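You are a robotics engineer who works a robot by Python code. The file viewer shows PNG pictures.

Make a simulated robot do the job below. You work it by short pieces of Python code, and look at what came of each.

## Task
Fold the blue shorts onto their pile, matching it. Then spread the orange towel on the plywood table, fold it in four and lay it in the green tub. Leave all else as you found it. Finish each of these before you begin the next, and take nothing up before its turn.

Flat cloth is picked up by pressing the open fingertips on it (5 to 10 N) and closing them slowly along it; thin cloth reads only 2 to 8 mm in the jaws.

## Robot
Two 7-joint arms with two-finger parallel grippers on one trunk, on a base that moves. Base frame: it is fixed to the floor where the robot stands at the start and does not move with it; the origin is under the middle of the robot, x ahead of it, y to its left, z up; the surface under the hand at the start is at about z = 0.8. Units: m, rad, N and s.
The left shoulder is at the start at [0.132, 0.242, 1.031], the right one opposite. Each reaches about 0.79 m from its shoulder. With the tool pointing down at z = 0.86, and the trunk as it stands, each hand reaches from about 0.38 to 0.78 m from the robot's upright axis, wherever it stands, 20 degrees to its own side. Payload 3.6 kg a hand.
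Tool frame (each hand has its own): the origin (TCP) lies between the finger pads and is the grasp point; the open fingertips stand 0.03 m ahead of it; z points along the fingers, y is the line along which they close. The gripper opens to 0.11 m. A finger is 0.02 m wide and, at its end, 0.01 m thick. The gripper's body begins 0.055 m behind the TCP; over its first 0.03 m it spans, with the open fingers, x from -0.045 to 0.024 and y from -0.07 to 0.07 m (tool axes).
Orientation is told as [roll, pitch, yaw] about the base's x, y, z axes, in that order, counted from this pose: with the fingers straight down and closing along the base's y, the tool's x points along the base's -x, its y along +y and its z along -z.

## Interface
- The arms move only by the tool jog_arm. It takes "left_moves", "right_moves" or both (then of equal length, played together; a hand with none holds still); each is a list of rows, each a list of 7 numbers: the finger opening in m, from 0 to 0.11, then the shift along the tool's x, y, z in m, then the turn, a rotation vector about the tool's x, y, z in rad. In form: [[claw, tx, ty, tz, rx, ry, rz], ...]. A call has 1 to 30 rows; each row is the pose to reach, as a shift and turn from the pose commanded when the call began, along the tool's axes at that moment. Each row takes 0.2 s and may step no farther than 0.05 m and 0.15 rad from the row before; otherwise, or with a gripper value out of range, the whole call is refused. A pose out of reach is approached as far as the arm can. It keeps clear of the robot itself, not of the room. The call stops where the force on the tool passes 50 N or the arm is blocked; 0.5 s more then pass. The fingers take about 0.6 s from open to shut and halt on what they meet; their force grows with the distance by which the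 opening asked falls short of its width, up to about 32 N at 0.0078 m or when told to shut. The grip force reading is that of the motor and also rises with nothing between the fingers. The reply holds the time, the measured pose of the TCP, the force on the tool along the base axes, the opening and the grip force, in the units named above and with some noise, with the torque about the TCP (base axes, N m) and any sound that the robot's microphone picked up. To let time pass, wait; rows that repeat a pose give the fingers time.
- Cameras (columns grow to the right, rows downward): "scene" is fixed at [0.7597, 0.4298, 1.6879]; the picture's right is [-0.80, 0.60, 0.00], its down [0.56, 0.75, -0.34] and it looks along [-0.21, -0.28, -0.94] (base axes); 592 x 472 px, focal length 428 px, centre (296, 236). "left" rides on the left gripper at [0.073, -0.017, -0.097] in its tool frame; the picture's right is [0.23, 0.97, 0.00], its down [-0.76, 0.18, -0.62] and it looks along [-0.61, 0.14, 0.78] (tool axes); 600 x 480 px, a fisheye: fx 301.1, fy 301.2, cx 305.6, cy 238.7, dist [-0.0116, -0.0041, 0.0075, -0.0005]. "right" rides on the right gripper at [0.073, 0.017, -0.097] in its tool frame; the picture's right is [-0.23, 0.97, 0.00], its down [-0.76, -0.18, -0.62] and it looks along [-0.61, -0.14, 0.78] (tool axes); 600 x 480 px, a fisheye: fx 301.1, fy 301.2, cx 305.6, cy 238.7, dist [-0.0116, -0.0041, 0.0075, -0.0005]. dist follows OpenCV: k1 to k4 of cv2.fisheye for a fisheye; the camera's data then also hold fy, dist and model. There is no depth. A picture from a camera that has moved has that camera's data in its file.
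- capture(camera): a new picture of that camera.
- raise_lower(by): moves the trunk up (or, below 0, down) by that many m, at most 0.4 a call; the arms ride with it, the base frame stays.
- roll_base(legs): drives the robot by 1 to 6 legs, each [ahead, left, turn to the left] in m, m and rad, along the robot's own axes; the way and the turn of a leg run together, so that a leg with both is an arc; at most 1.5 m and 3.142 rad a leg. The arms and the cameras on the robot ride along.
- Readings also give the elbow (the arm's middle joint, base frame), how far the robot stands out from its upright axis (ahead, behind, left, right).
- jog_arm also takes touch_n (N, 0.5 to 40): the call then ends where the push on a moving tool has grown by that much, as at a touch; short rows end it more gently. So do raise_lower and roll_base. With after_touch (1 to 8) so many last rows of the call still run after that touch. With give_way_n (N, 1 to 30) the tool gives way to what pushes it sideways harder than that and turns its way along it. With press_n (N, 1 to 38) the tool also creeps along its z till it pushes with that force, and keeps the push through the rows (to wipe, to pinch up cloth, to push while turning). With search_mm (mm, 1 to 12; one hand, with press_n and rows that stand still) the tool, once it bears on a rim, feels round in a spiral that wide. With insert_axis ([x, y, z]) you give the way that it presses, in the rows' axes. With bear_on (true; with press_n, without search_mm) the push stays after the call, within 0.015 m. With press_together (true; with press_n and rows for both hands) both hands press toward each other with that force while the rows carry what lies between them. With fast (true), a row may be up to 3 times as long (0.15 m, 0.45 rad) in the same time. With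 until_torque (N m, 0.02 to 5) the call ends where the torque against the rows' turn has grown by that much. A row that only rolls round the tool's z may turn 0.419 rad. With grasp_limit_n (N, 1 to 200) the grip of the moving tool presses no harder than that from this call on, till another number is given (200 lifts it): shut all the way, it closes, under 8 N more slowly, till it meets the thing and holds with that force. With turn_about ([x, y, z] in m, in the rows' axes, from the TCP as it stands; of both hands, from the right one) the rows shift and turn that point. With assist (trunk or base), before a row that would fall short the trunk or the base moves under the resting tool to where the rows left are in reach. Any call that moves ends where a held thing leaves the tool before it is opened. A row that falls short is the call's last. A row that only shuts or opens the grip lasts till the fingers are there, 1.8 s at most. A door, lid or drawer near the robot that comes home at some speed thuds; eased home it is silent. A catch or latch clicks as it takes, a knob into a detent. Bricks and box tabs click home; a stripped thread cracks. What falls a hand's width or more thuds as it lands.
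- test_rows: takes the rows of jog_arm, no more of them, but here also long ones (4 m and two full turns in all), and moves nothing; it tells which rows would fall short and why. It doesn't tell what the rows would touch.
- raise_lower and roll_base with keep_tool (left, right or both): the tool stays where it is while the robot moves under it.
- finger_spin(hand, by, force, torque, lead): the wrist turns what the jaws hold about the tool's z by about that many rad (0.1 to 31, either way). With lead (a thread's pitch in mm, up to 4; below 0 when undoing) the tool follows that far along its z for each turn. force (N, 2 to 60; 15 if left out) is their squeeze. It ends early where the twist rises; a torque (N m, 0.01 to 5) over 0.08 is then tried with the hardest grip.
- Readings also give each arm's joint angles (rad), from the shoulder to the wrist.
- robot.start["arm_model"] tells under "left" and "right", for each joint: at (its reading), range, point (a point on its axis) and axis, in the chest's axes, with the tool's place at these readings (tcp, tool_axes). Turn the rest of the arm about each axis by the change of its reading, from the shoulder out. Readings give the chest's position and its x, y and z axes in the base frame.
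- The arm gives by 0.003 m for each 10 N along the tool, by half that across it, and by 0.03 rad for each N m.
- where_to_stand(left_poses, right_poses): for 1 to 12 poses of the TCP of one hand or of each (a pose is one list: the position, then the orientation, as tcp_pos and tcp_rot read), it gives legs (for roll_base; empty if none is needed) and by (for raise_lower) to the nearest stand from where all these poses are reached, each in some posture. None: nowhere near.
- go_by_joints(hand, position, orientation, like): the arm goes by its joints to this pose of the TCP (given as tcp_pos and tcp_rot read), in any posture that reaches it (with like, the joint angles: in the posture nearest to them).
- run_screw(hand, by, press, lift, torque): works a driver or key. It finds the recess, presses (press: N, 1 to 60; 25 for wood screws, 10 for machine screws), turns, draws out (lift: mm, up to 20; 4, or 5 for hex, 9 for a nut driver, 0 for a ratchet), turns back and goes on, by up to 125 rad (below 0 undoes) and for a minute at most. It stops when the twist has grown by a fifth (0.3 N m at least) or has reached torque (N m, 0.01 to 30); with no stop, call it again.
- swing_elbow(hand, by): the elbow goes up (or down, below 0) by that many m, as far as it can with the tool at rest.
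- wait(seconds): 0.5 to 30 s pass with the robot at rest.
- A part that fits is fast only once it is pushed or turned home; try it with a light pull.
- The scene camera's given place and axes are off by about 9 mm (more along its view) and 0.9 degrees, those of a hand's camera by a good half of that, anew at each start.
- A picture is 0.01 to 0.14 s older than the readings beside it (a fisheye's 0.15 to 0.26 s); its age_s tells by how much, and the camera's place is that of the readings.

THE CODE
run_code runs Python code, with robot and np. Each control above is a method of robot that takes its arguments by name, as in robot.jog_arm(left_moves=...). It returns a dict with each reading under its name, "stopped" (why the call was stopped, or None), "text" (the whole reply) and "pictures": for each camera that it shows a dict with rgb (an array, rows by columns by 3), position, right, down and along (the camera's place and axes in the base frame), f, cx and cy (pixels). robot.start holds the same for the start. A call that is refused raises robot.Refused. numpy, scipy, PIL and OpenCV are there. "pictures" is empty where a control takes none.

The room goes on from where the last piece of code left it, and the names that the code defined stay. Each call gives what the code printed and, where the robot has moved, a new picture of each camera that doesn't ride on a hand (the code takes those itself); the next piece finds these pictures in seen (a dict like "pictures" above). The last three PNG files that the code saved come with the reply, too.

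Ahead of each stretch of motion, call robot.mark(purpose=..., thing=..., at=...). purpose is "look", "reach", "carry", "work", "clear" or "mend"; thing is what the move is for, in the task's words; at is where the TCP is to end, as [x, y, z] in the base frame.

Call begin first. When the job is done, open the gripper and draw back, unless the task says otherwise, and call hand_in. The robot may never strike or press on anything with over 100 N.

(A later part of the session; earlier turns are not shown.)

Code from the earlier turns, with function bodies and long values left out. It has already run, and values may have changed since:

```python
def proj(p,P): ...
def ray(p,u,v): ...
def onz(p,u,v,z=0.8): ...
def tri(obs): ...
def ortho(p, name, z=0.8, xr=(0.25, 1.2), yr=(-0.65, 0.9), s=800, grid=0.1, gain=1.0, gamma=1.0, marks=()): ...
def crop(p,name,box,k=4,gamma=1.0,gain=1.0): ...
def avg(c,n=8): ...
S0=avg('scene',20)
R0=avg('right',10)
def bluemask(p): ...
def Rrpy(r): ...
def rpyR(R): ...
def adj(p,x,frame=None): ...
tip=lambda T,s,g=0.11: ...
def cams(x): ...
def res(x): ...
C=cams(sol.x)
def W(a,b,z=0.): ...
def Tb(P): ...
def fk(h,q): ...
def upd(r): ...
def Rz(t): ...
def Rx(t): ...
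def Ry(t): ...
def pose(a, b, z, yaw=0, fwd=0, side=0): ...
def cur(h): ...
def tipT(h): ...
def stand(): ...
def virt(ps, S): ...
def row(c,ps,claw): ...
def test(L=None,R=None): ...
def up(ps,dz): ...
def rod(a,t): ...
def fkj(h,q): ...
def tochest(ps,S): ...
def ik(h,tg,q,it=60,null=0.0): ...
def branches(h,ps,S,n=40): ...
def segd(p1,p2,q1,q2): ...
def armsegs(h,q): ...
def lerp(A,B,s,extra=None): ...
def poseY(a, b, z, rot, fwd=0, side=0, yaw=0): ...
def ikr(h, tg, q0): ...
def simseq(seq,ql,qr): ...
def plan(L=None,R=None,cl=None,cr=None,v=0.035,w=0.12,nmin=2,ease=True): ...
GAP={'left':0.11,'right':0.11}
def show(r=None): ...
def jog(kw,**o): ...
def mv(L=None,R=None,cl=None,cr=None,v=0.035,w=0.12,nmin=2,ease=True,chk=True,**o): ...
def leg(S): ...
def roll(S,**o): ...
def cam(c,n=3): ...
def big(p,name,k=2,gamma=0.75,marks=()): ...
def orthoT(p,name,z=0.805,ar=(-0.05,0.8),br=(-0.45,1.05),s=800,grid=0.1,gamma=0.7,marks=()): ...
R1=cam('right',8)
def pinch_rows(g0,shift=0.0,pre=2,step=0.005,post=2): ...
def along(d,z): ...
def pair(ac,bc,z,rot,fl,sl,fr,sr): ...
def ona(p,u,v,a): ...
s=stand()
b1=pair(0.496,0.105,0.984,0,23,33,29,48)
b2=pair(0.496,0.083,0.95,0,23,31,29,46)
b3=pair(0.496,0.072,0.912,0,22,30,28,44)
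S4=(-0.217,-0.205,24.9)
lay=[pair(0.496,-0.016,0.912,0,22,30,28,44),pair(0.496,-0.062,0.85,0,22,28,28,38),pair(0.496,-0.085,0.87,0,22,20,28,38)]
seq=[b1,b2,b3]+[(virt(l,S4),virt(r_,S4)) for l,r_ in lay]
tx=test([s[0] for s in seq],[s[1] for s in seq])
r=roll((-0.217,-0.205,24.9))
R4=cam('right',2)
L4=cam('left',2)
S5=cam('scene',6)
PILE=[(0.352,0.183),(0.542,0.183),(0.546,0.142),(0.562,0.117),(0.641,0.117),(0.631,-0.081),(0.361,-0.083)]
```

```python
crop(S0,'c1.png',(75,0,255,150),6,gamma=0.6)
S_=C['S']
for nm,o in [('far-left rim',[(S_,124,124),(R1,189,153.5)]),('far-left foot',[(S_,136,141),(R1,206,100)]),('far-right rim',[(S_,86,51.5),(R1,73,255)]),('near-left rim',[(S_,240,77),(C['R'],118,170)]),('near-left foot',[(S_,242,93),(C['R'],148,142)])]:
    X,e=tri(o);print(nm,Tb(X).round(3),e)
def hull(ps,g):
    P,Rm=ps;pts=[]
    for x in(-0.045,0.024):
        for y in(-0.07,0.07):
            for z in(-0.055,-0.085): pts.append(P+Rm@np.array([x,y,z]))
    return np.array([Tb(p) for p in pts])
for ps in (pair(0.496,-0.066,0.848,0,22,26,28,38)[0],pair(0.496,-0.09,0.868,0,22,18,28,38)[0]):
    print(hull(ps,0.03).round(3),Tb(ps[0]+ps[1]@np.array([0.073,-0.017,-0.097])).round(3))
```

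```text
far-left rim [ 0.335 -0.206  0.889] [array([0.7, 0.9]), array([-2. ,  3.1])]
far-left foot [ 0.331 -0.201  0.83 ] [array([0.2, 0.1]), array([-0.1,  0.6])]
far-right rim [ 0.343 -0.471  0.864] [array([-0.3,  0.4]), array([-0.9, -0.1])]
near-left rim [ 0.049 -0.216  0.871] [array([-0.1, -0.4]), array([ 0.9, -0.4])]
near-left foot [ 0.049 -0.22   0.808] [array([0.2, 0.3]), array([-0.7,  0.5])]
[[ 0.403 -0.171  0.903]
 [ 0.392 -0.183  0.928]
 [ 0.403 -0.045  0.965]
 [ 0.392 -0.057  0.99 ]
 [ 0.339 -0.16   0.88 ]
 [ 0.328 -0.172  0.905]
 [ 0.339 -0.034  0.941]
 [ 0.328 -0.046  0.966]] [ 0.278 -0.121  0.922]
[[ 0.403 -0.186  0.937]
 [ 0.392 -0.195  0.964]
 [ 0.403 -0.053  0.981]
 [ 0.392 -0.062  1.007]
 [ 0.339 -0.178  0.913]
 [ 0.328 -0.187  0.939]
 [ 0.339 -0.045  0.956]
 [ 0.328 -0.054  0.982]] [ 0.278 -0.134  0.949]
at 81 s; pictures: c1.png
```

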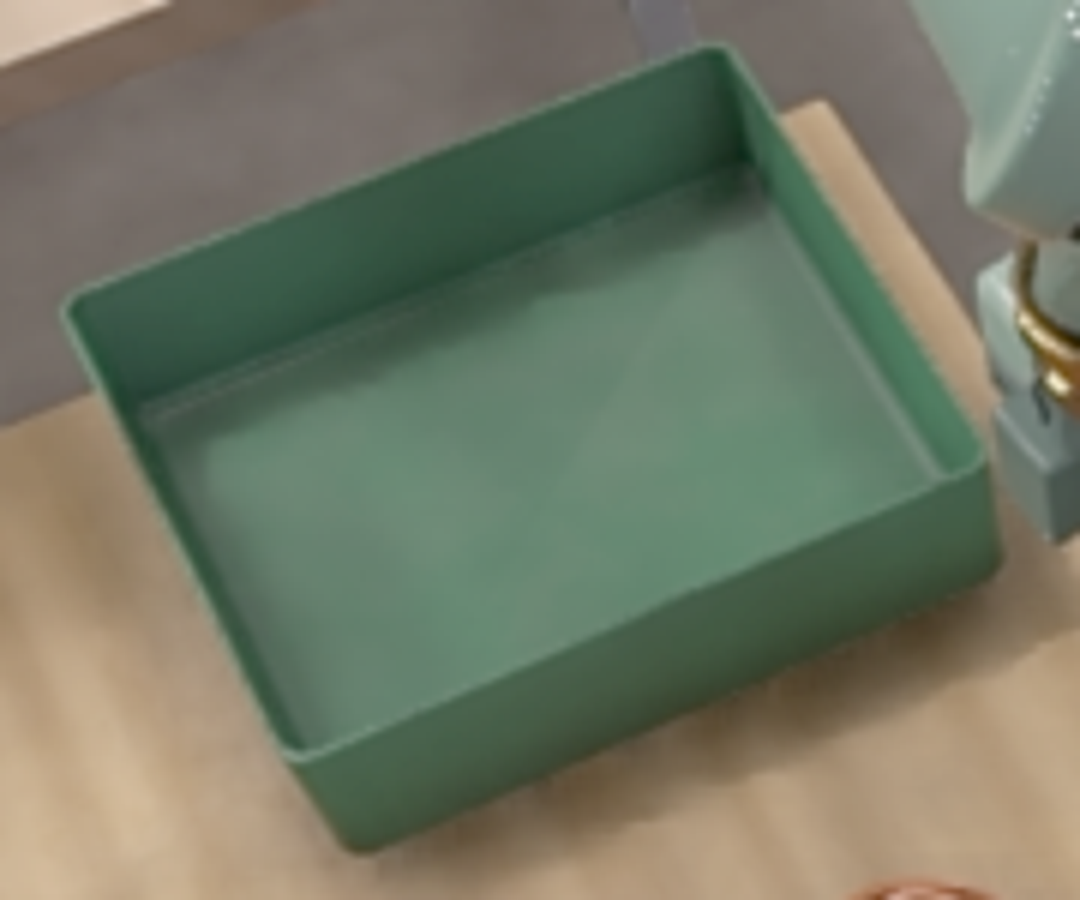

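```python
seq=[pair(0.495,-0.044,0.897,0,22,29,28,42),pair(0.494,-0.059,0.872,0,22,27,28,40),pair(0.494,-0.065,0.85,0,22,26,28,38)]
r=mv(L=[s[0] for s in seq],R=[s[1] for s in seq],v=0.014);show(r)
R4=cam('right',2);big(R4,'r.png',gamma=0.6)
L4=cam('left',2);big(L4,'l.png',gamma=0.6)
S5=cam('scene',6)
orthoT(S5,'o_s.png',z=0.843,ar=(0.3,0.72),br=(-0.15,0.3),s=2200,grid=0.05,gamma=0.6,marks=PILE)
```

```text
left joints allow a turn about the tool's z of: [4.363, -1.571]|right joints allow a turn about the tool's z of: [5.585, -0.873]
left tip [ 0.3918 -0.0645  0.8506] rot [ 28.  -19.8 -10.2] gap 0.0065 gf 14.9 F [2.4, 0.4, 1.8] q [ 1.88 -0.37 -1.56  1.    1.68 -2.07  1.51]
right tip [ 0.5963 -0.0644  0.8501] rot [ 41.4 -21.8 -17.9] gap 0.0062 gf 19.8 F [-2.1, -1.1, 0.5] q [ 1.9   0.66 -1.7   1.23 -1.89  0.78 -2.09]
stand [-0.214 -0.21  24.655] chest [0.2797, -0.1416, 1.0383] t 82.6
at 83 s; pictures: scene, r.png, l.png, o_s.png
```

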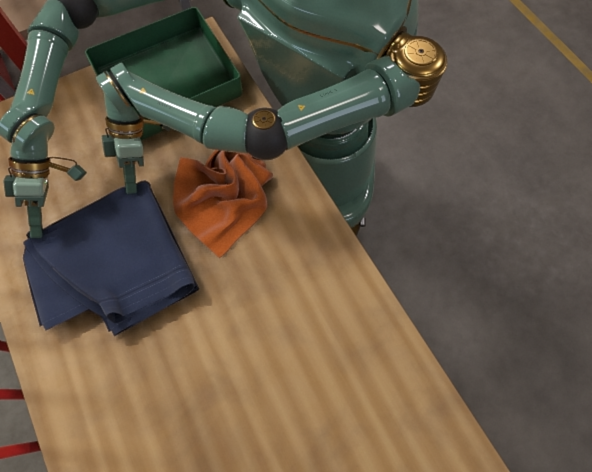

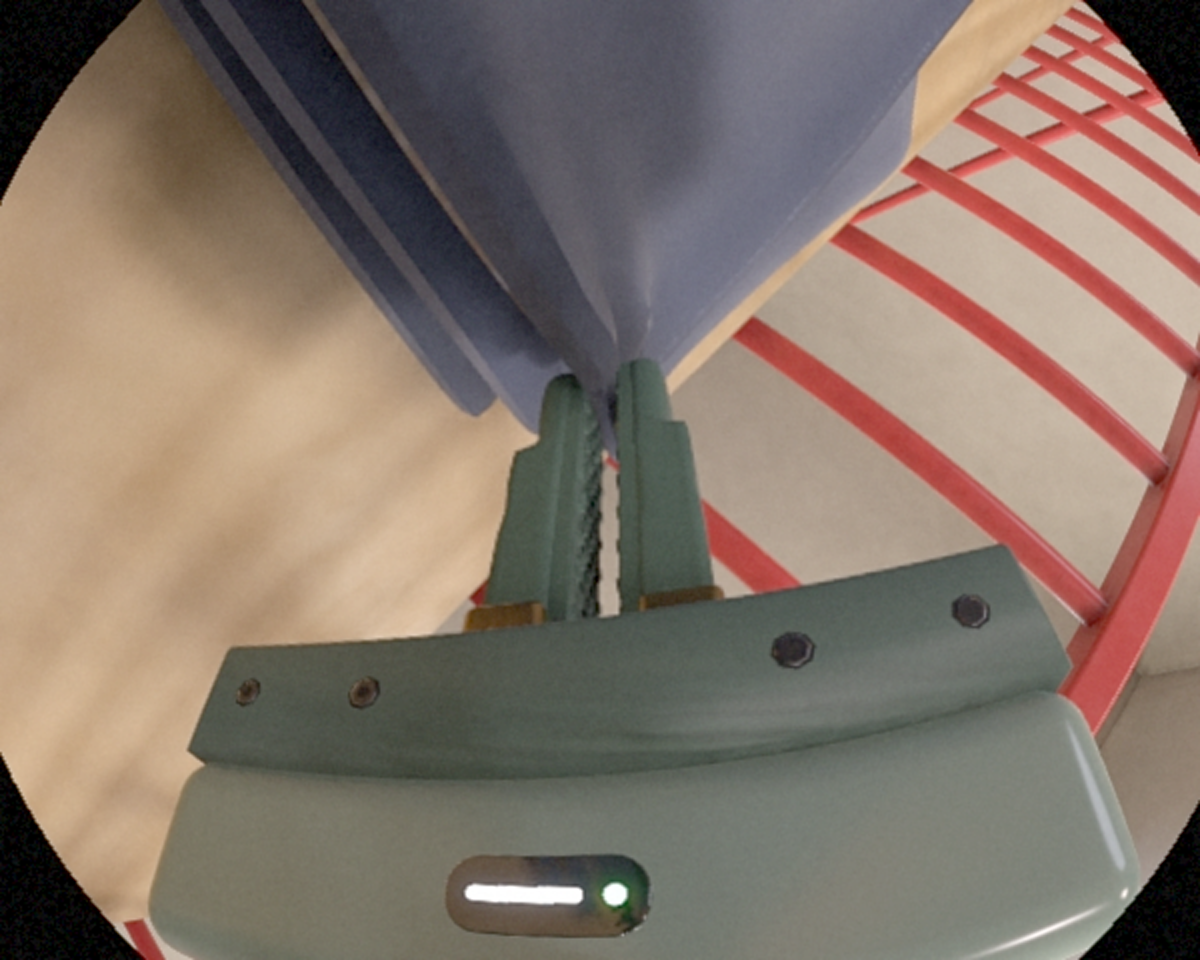

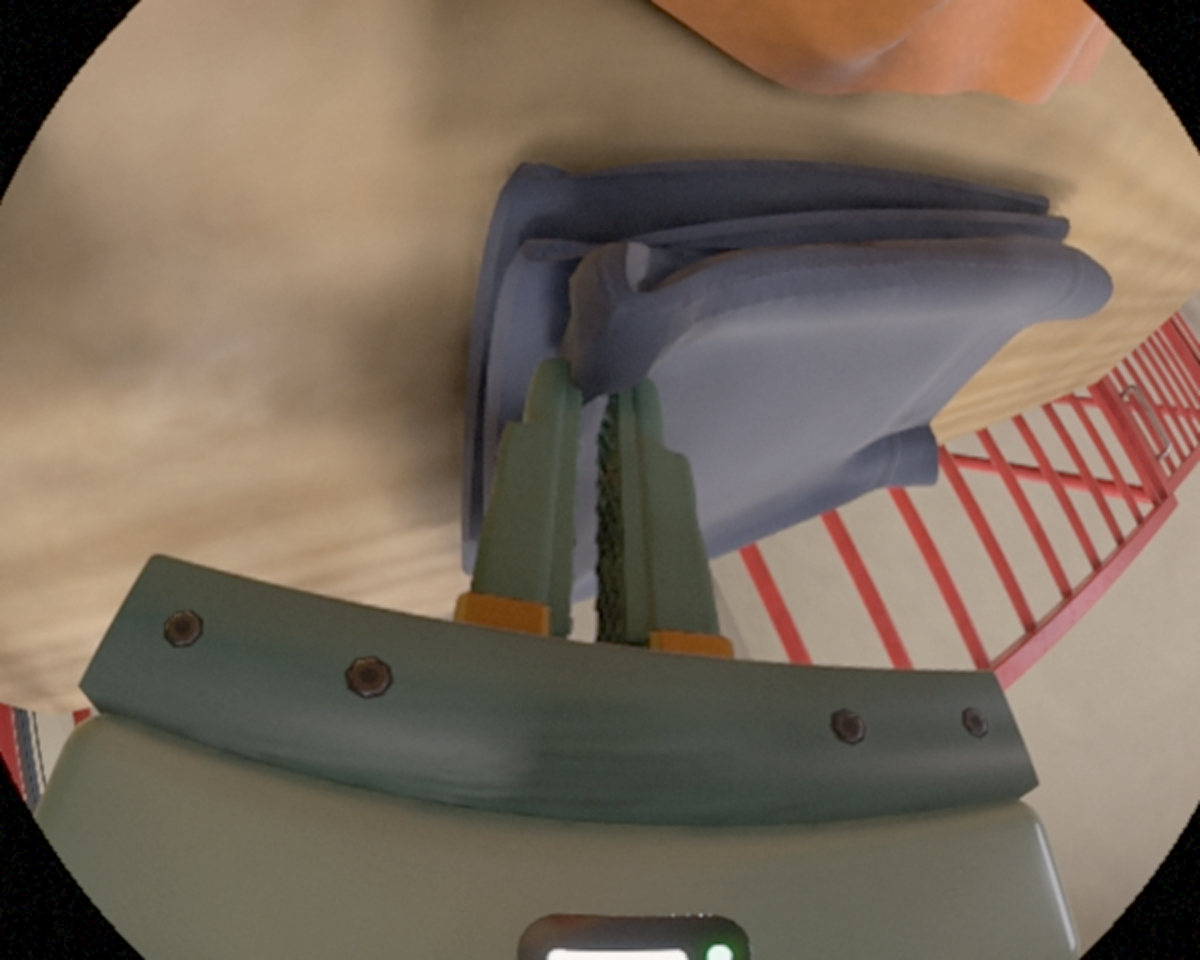

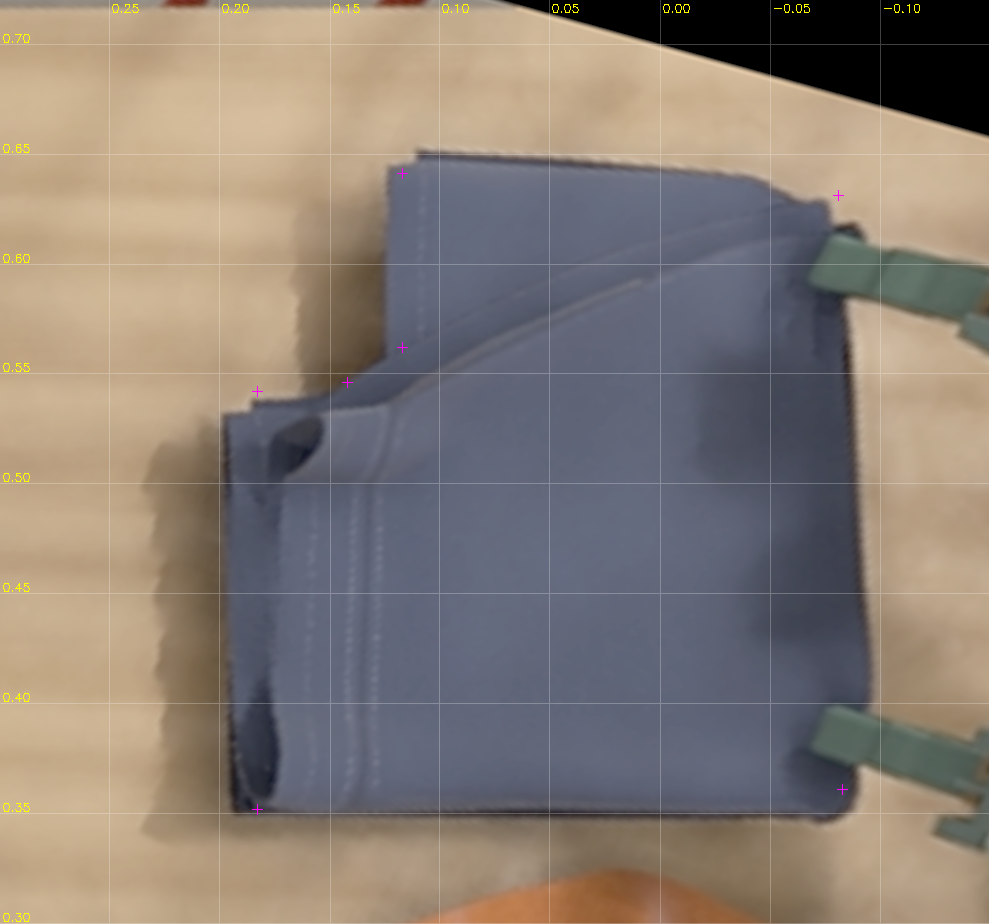

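```python
robot.mark(purpose='clear',thing='blue shorts',at=list(map(float,pair(0.47,-0.085,0.94,0,22,8,28,25)[0][0])))
seq=[pair(0.494,-0.063,0.855,0,22,25,28,38),pair(0.490,-0.078,0.868,0,22,19,28,37),pair(0.484,-0.088,0.895,0,22,13,28,33),pair(0.47,-0.085,0.94,0,22,8,28,25)]
kw=plan([s[0] for s in seq],[s[1] for s in seq],v=0.016)
for h in ('left','right'):
    rows=[[0.018,0,0.003,-0.001,0,0,0]]+kw[h+'_moves']
    for i,q in enumerate(rows):
        q[0]=[0.018,0.026][i] if i<2 else 0.03
        if i>0: q[2]+=0.003
    kw[h+'_moves']=rows
tx=robot.test_rows(**kw)['text'];print(tx)
if 'every row' in tx: r=jog(kw);show(r)
R4=cam('right',2);big(R4,'r.png',gamma=0.6)
L4=cam('left',2);big(L4,'l.png',gamma=0.6)
S5=cam('scene',6)
orthoT(S5,'o_s.png',z=0.845,ar=(0.3,0.72),br=(-0.15,0.3),s=2200,grid=0.05,gamma=0.6,marks=PILE)
```

```text
every row is in reach
left joints allow a turn about the tool's z of: [4.712, -1.92]|right joints allow a turn about the tool's z of: [5.585, -0.873]
left tip [ 0.3673 -0.0817  0.9409] rot [  8.3 -21.4  -3.1] gap 0.0304 gf 0.1 F [-0.1, 0.0, -0.7] q [ 2.01 -0.21 -1.34  1.2   1.93 -2.09  1.6 ]
right tip [ 0.5722 -0.0831  0.9411] rot [ 28.3 -25.2 -13.2] gap 0.0304 gf 0.1 F [0.1, -1.3, 0.2] q [ 2.18  0.63 -1.8   1.3  -1.94  1.18 -2.18]
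stand [-0.214 -0.21  24.655] chest [0.2799, -0.1418, 1.0382] t 84.9
at 85 s; pictures: scene, r.png, l.png, o_s.png
```

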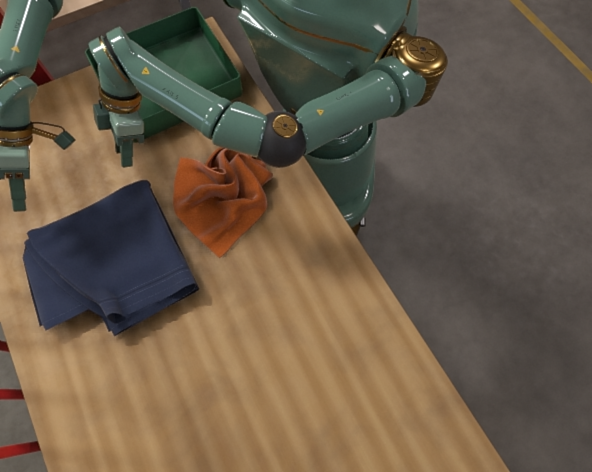

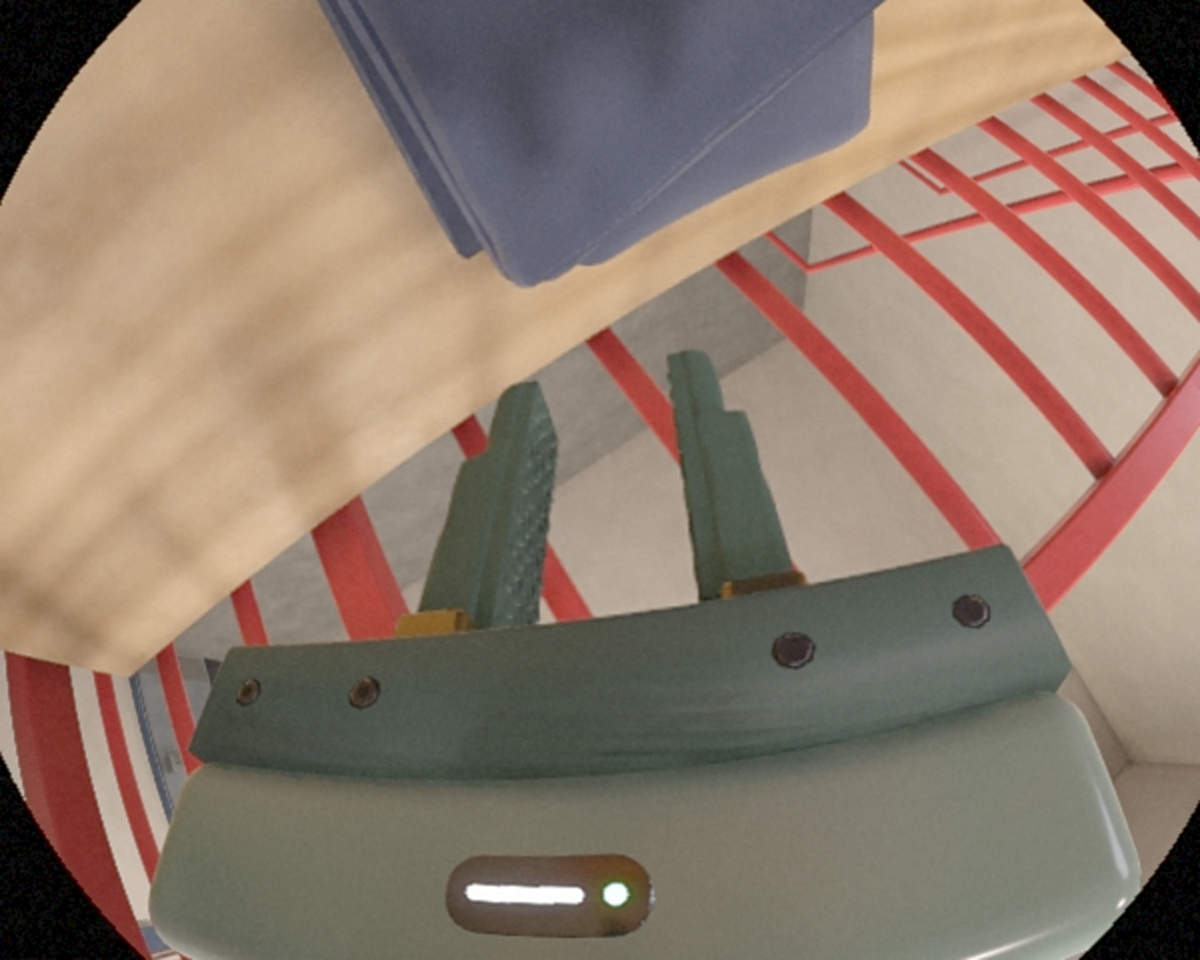

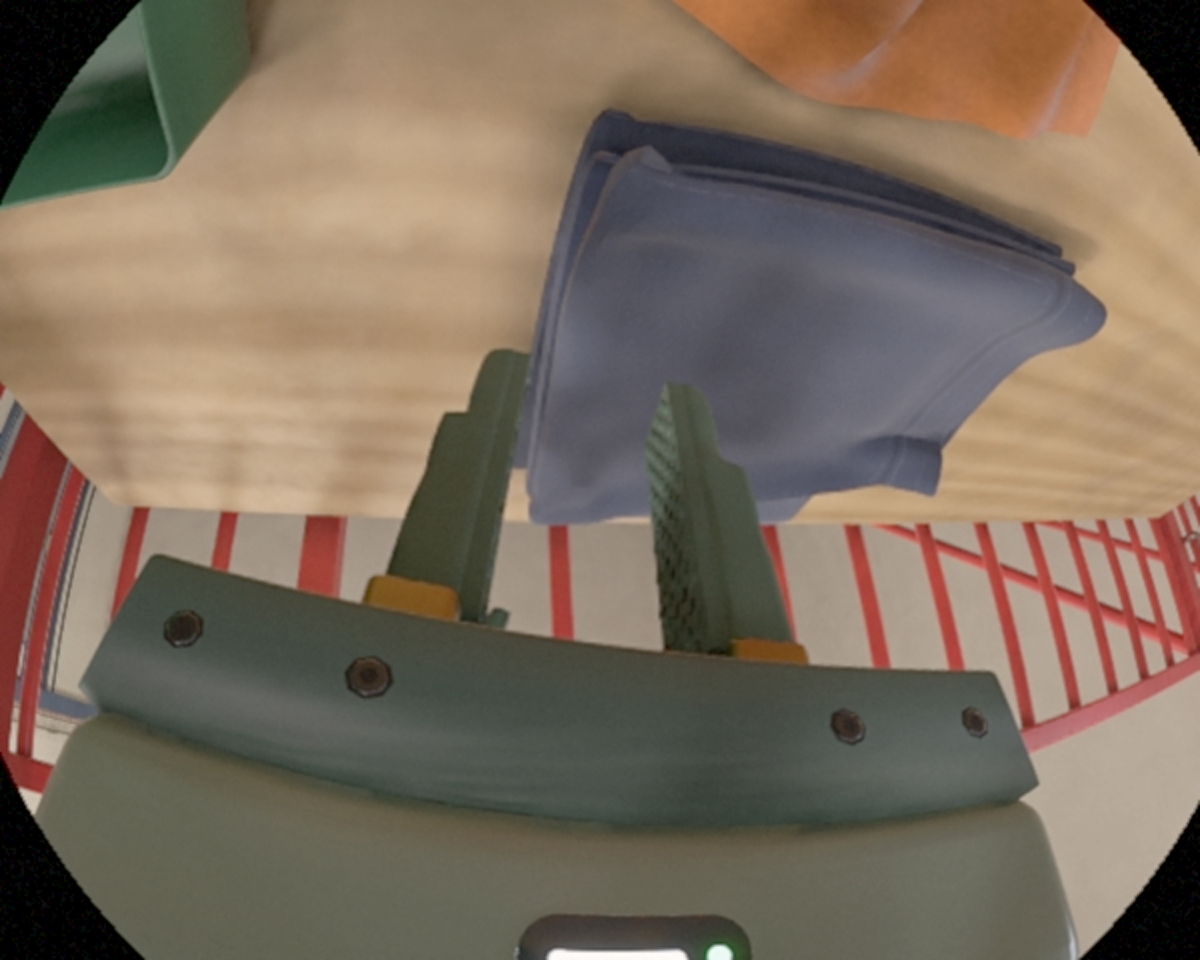

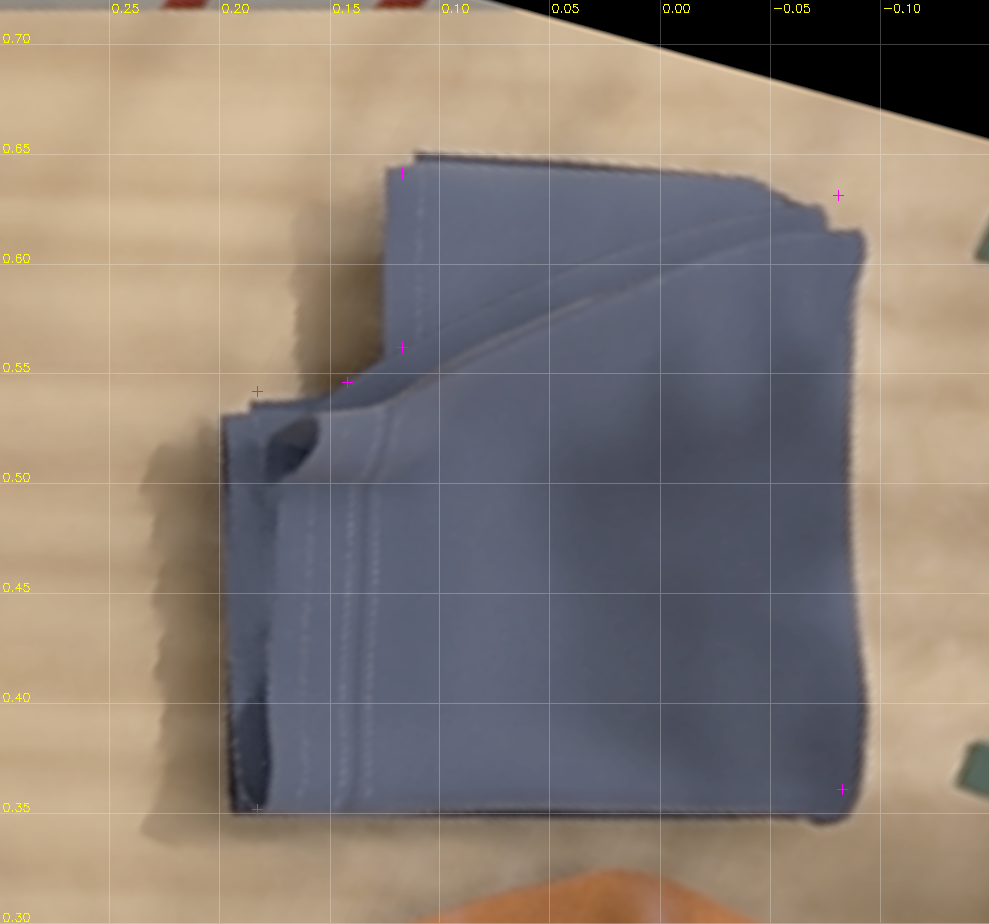

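```python
S5=cam('scene',12);L5=cam('left',6)
crop(S5,'c1.png',(10,170,220,350),6,gamma=0.55)
crop(S5,'c2.png',(165,135,285,265),8,gamma=0.8)
crop(R0,'c3.png',(260,140,470,310),5,gamma=0.8)
u=proj(S5,W(0.529,0.157,0.845));print(u)
X,e=tri([(S5,*u),(L5,467,246.5)]);print('corner',Tb(X).round(3),e)
u=proj(S5,W(0.37,0.178,0.845));X,e=tri([(S5,*u),(L5,548,167)]);print('loop top',Tb(X).round(3),e)
u=proj(S5,W(0.612,-0.088,0.845));X,e=tri([(S5,*u),(L5,268,260)]);print('far fold',Tb(X).round(3),e)
```

```text
[107.28145887 315.83574324]
corner [0.515 0.172 0.877] [array([2.7, 0.3]), array([-2.5,  2.5])]
loop top [0.365 0.185 0.862] [array([ 1.9, -0.4]), array([-2.1,  2.3])]
far fold [ 0.603 -0.072  0.863] [array([1.7, 1.1]), array([-2.2,  1.9])]
at 85 s; pictures: c1.png, c2.png, c3.png
```

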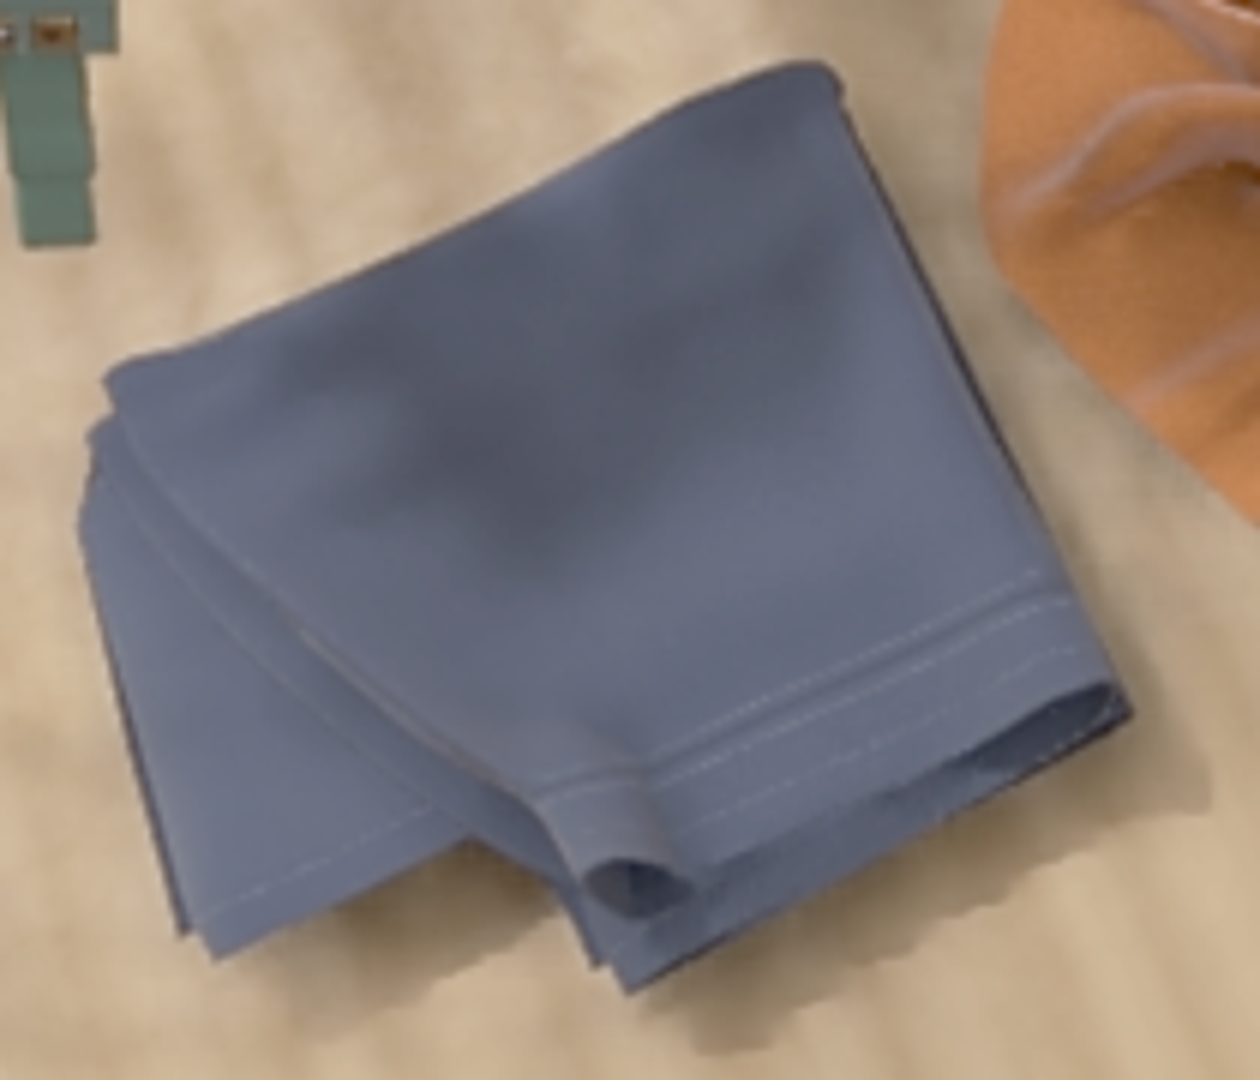

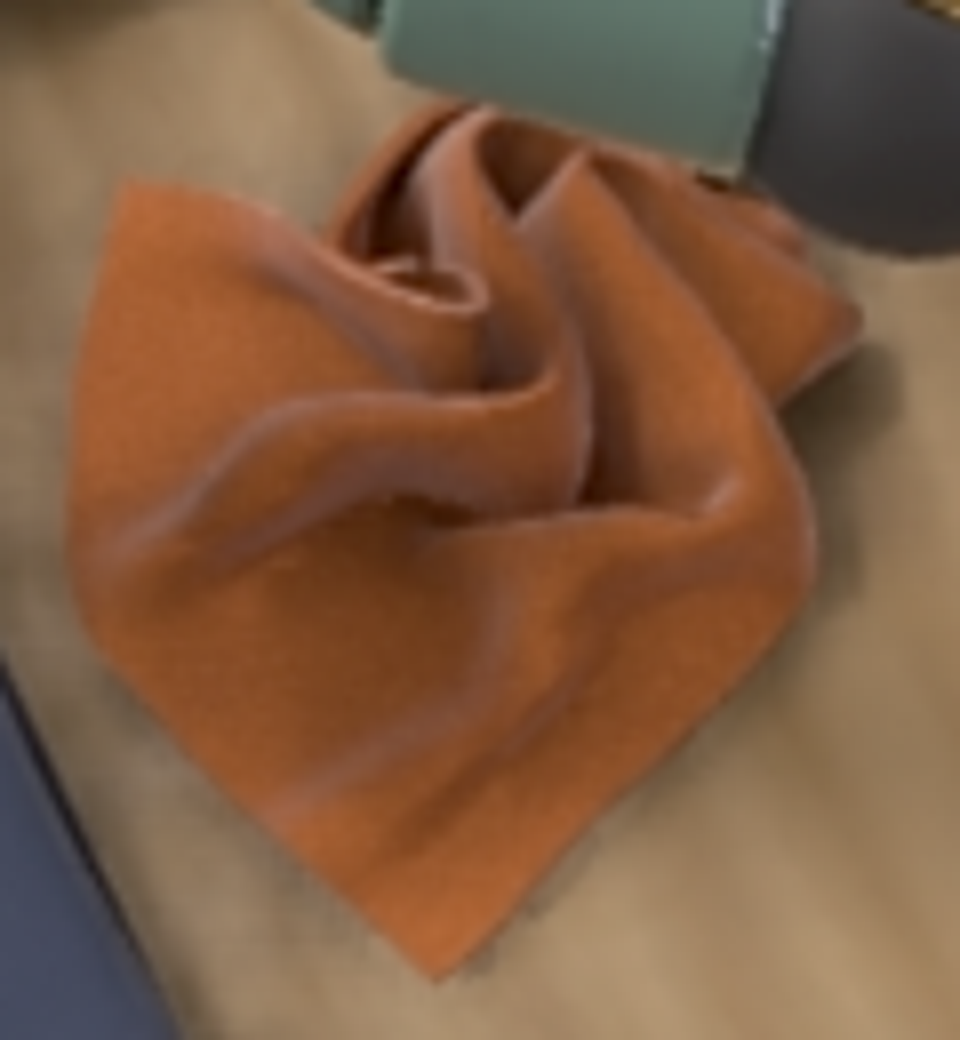

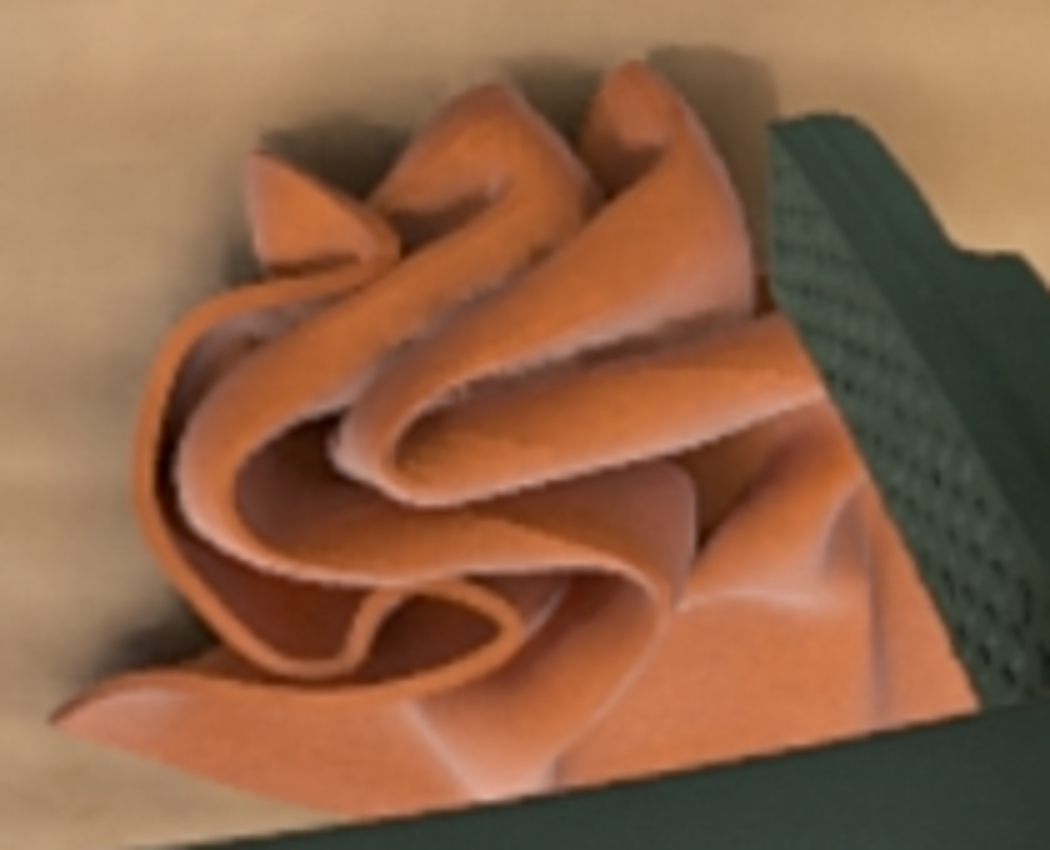

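```python
robot.mark(purpose='mend',thing='blue shorts',at=list(map(float,pose(0.512,0.163,0.848,fwd=25)[0])))
print(leg((-0.26,0.02,0)))
r=roll((-0.26,0.02,0));show(r)
Lw=[pose(0.42,0.05,0.945,yaw=-12,fwd=24),pose(0.505,0.155,0.925,fwd=27),pose(0.512,0.163,0.90,fwd=27)]
Rw=[pose(0.40,-0.17,0.95,yaw=-24,fwd=22,side=5),pose(0.27,-0.11,0.935,yaw=-25,fwd=16),pose(0.245,-0.10,0.925,yaw=-25,fwd=15)]
r=mv(L=Lw,R=Rw,cl=[0.02,0.012,0.012],cr=[0.036]*3,v=0.04);show(r)
R4=cam('right',4);big(R4,'r.png',gamma=0.8)
L4=cam('left',3);big(L4,'l.png',gamma=0.6,marks=[W(0.512,0.163,0.87),W(0.512,0.163,0.848)])
```

```text
[0.0040252169093279964, 0.23686270090511533, -0.43030473161455784]
left tip [ 0.3177 -0.1073  0.9404] rot [  8.4 -21.3 -28.1] gap 0.0304 gf 0.2 F [0.0, -0.2, -0.6] q [ 2.01 -0.21 -1.34  1.19  1.93 -2.09  1.6 ]
right tip [ 0.5036 -0.1941  0.9413] rot [ 27.9 -25.  -37.9] gap 0.0304 gf 0.1 F [-0.4, -1.4, 0.3] q [ 2.18  0.62 -1.8   1.29 -1.93  1.18 -2.2 ]
stand [-0.262  0.027 -0.04 ] chest [0.2675, 0.0461, 1.038] t 86.7
left joints allow a turn about the tool's z of: [4.189, -1.745]|right joints allow a turn about the tool's z of: [5.411, -1.222]
left tip [0.5115 0.1644 0.8999] rot [  0.  -27.1   0.1] gap 0.0124 gf 0.0 F [-0.3, 0.1, 0.0] q [ 1.85  0.25 -1.22  0.97  1.59 -1.75  1.2 ]
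right tip [ 0.2448 -0.0997  0.9256] rot [  6.5 -13.7 -25.7] gap 0.0363 gf 0.0 F [-0.2, -1.2, 0.2] q [ 2.43  0.63 -1.83  2.07 -1.92  1.66 -1.8 ]
stand [-0.262  0.027  0.017] chest [0.2674, 0.0465, 1.0381] t 89.4
at 89 s; pictures: scene, r.png, l.png
```

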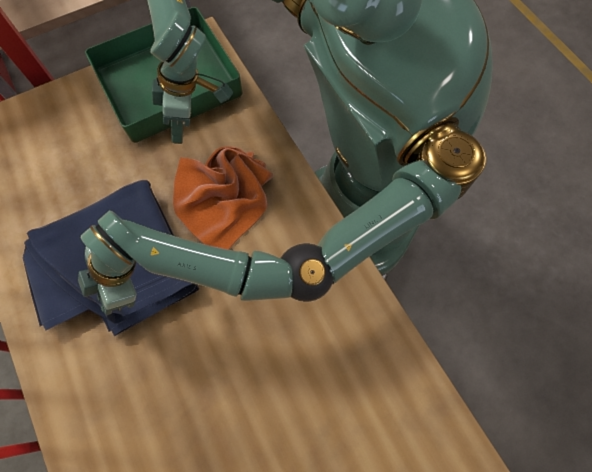

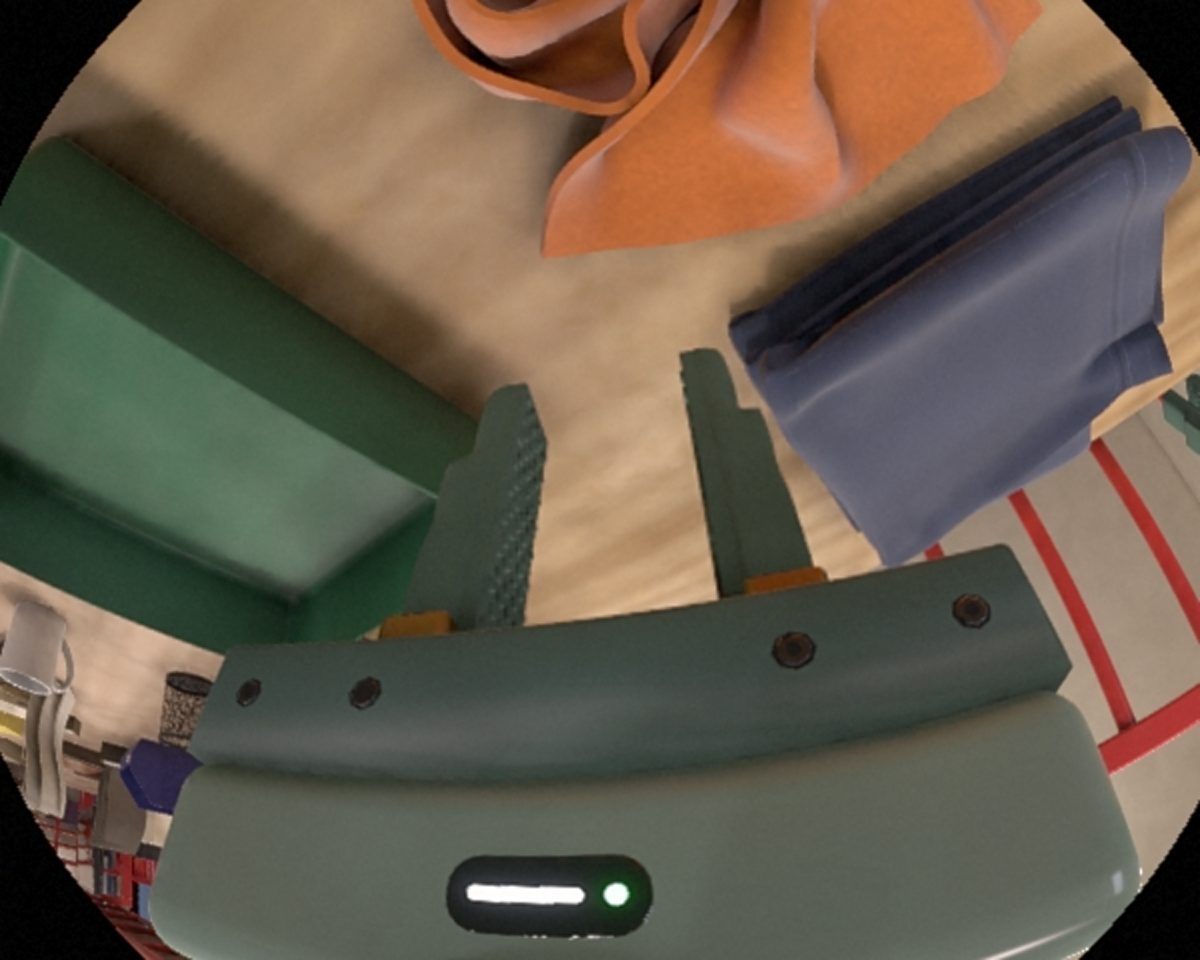

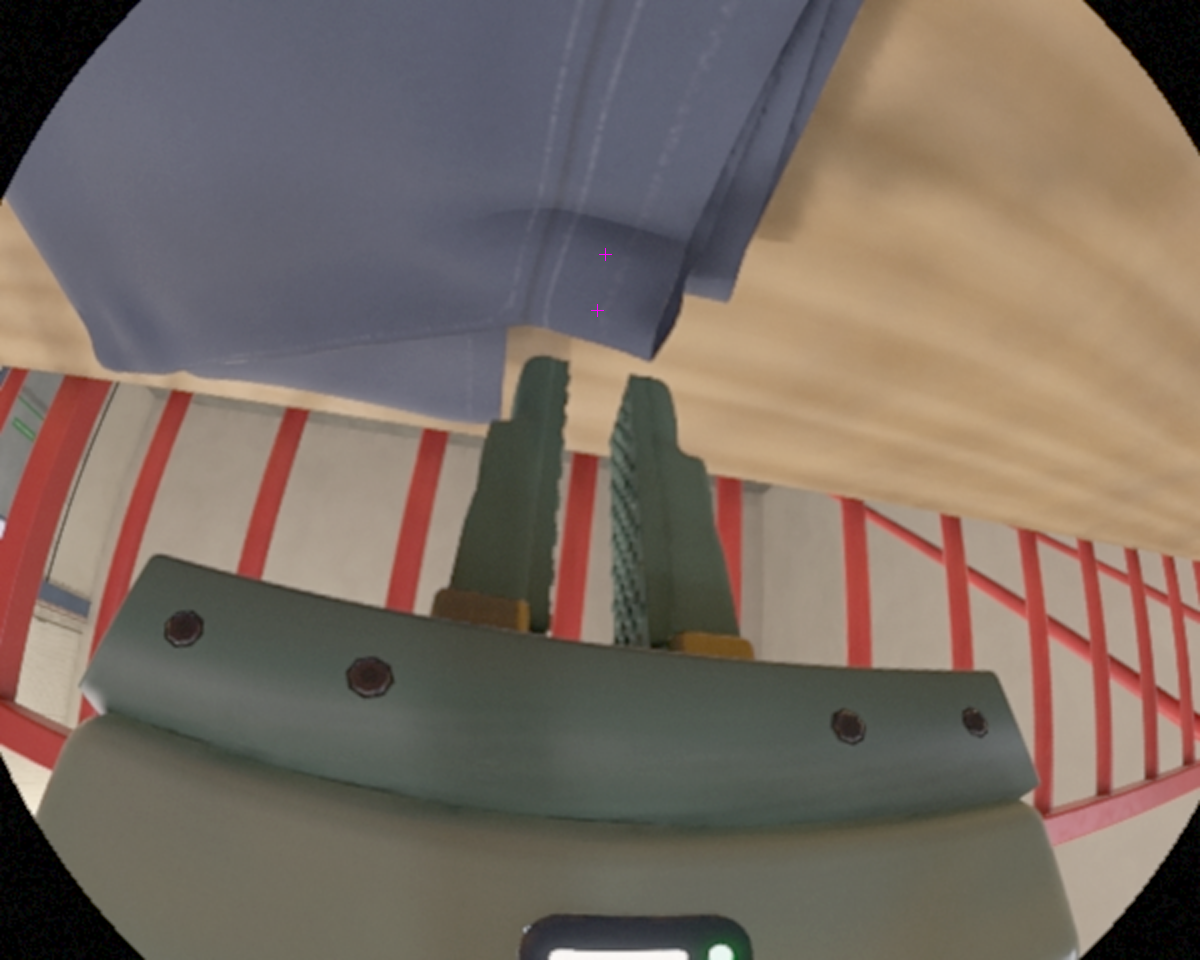

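```python
X,e=tri([(L4,326,179.5),(L5,467,246.5),(R4,586,185)]);print(Tb(X).round(3),e)
X,e=tri([(L4,342,120),(L5,470,222),(R4,579,161)]);print(Tb(X).round(3),e)
r=mv(L=[pose(0.514,0.163,0.878,fwd=27),pose(0.526,0.163,0.858,fwd=27),pose(0.531,0.163,0.84,fwd=27)],v=0.012,touch_n=4);show(r)
L4=cam('left',3);big(L4,'l.png',gamma=0.6)
```

```text
[0.523 0.179 0.872] [array([-3.7, -4.2]), array([-2.9,  1.8]), array([ 3.1, -2.6])]
[0.502 0.182 0.845] [array([-2.7, -0.8]), array([-1.2,  1.4]), array([ 1. , -2.2])]
left joints allow a turn about the tool's z of: [4.014, -1.92]|stopped in row 7 (left hand): the force on the tool changed by as much as was asked; the commanded pose now lies on the row's line, as far along as the tool got
STOPPED: stopped in row 7 (left hand): the force on the tool changed by as much as was asked; the commanded pose now lies on the row's line, as far along as the tool got
left tip [0.5307 0.1625 0.8434] rot [  0.1 -27.2   0.1] gap 0.0093 gf 0.6 F [-0.1, 0.5, 2.5] q [ 1.77  0.18 -1.23  0.82  1.47 -1.58  1.08]
right tip [ 0.2446 -0.0995  0.9256] rot [  6.5 -13.6 -25.7] gap 0.0363 gf 0.0 F [-0.5, -1.1, 0.2] q [ 2.43  0.63 -1.83  2.07 -1.91  1.66 -1.8 ]
stand [-0.262  0.027  0.017] chest [0.2669, 0.0469, 1.0383] t 92.8
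at 93 s; pictures: scene, l.png
```

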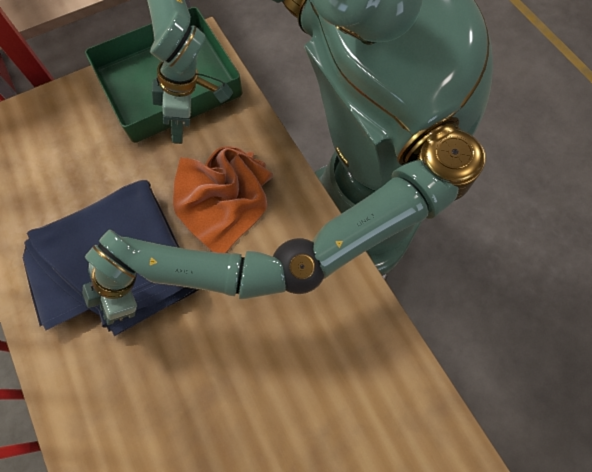

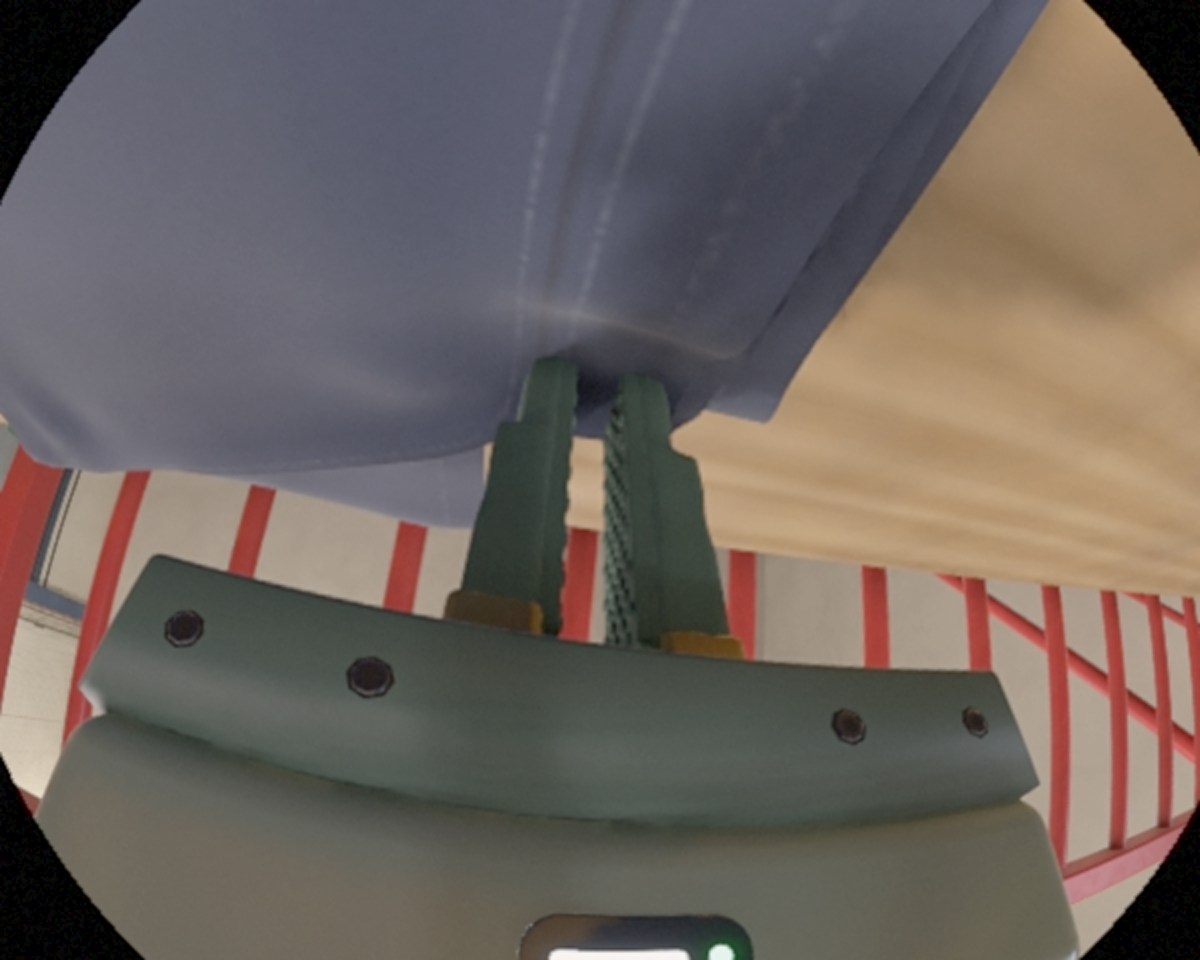

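```python
GAP['left']=0.0093
robot.mark(purpose='clear',thing='blue shorts',at=list(map(float,pose(0.265,0.115,0.90,yaw=15,fwd=15)[0])))
r=mv(L=[pose(0.529,0.163,0.875,fwd=27),pose(0.48,0.155,0.92,yaw=3,fwd=25),pose(0.33,0.13,0.925,yaw=11,fwd=18),pose(0.265,0.115,0.90,yaw=15,fwd=15)],cl=[0.0093,0.02,0.036,0.036],v=0.04);show(r)
L4=cam('left',4);big(L4,'l.png',gamma=0.8)
S5=cam('scene',12);crop(S5,'c1.png',(10,170,220,350),6,gamma=0.55)
```

```text
left joints allow a turn about the tool's z of: [5.76, -1.396]
left tip [0.2645 0.1161 0.9006] rot [ -4.1 -14.4  15.2] gap 0.036 gf 0.0 F [0.1, 0.2, 0.4] q [ 2.01  0.52 -1.45  1.96  2.17 -2.05  2.38]
right tip [ 0.2449 -0.0994  0.9255] rot [  6.5 -13.6 -25.7] gap 0.0363 gf 0.0 F [-0.2, -1.3, 0.4] q [ 2.43  0.63 -1.83  2.07 -1.91  1.66 -1.8 ]
stand [-0.262  0.027  0.017] chest [0.2672, 0.0469, 1.0382] t 95.2
at 95 s; pictures: scene, l.png, c1.png
```

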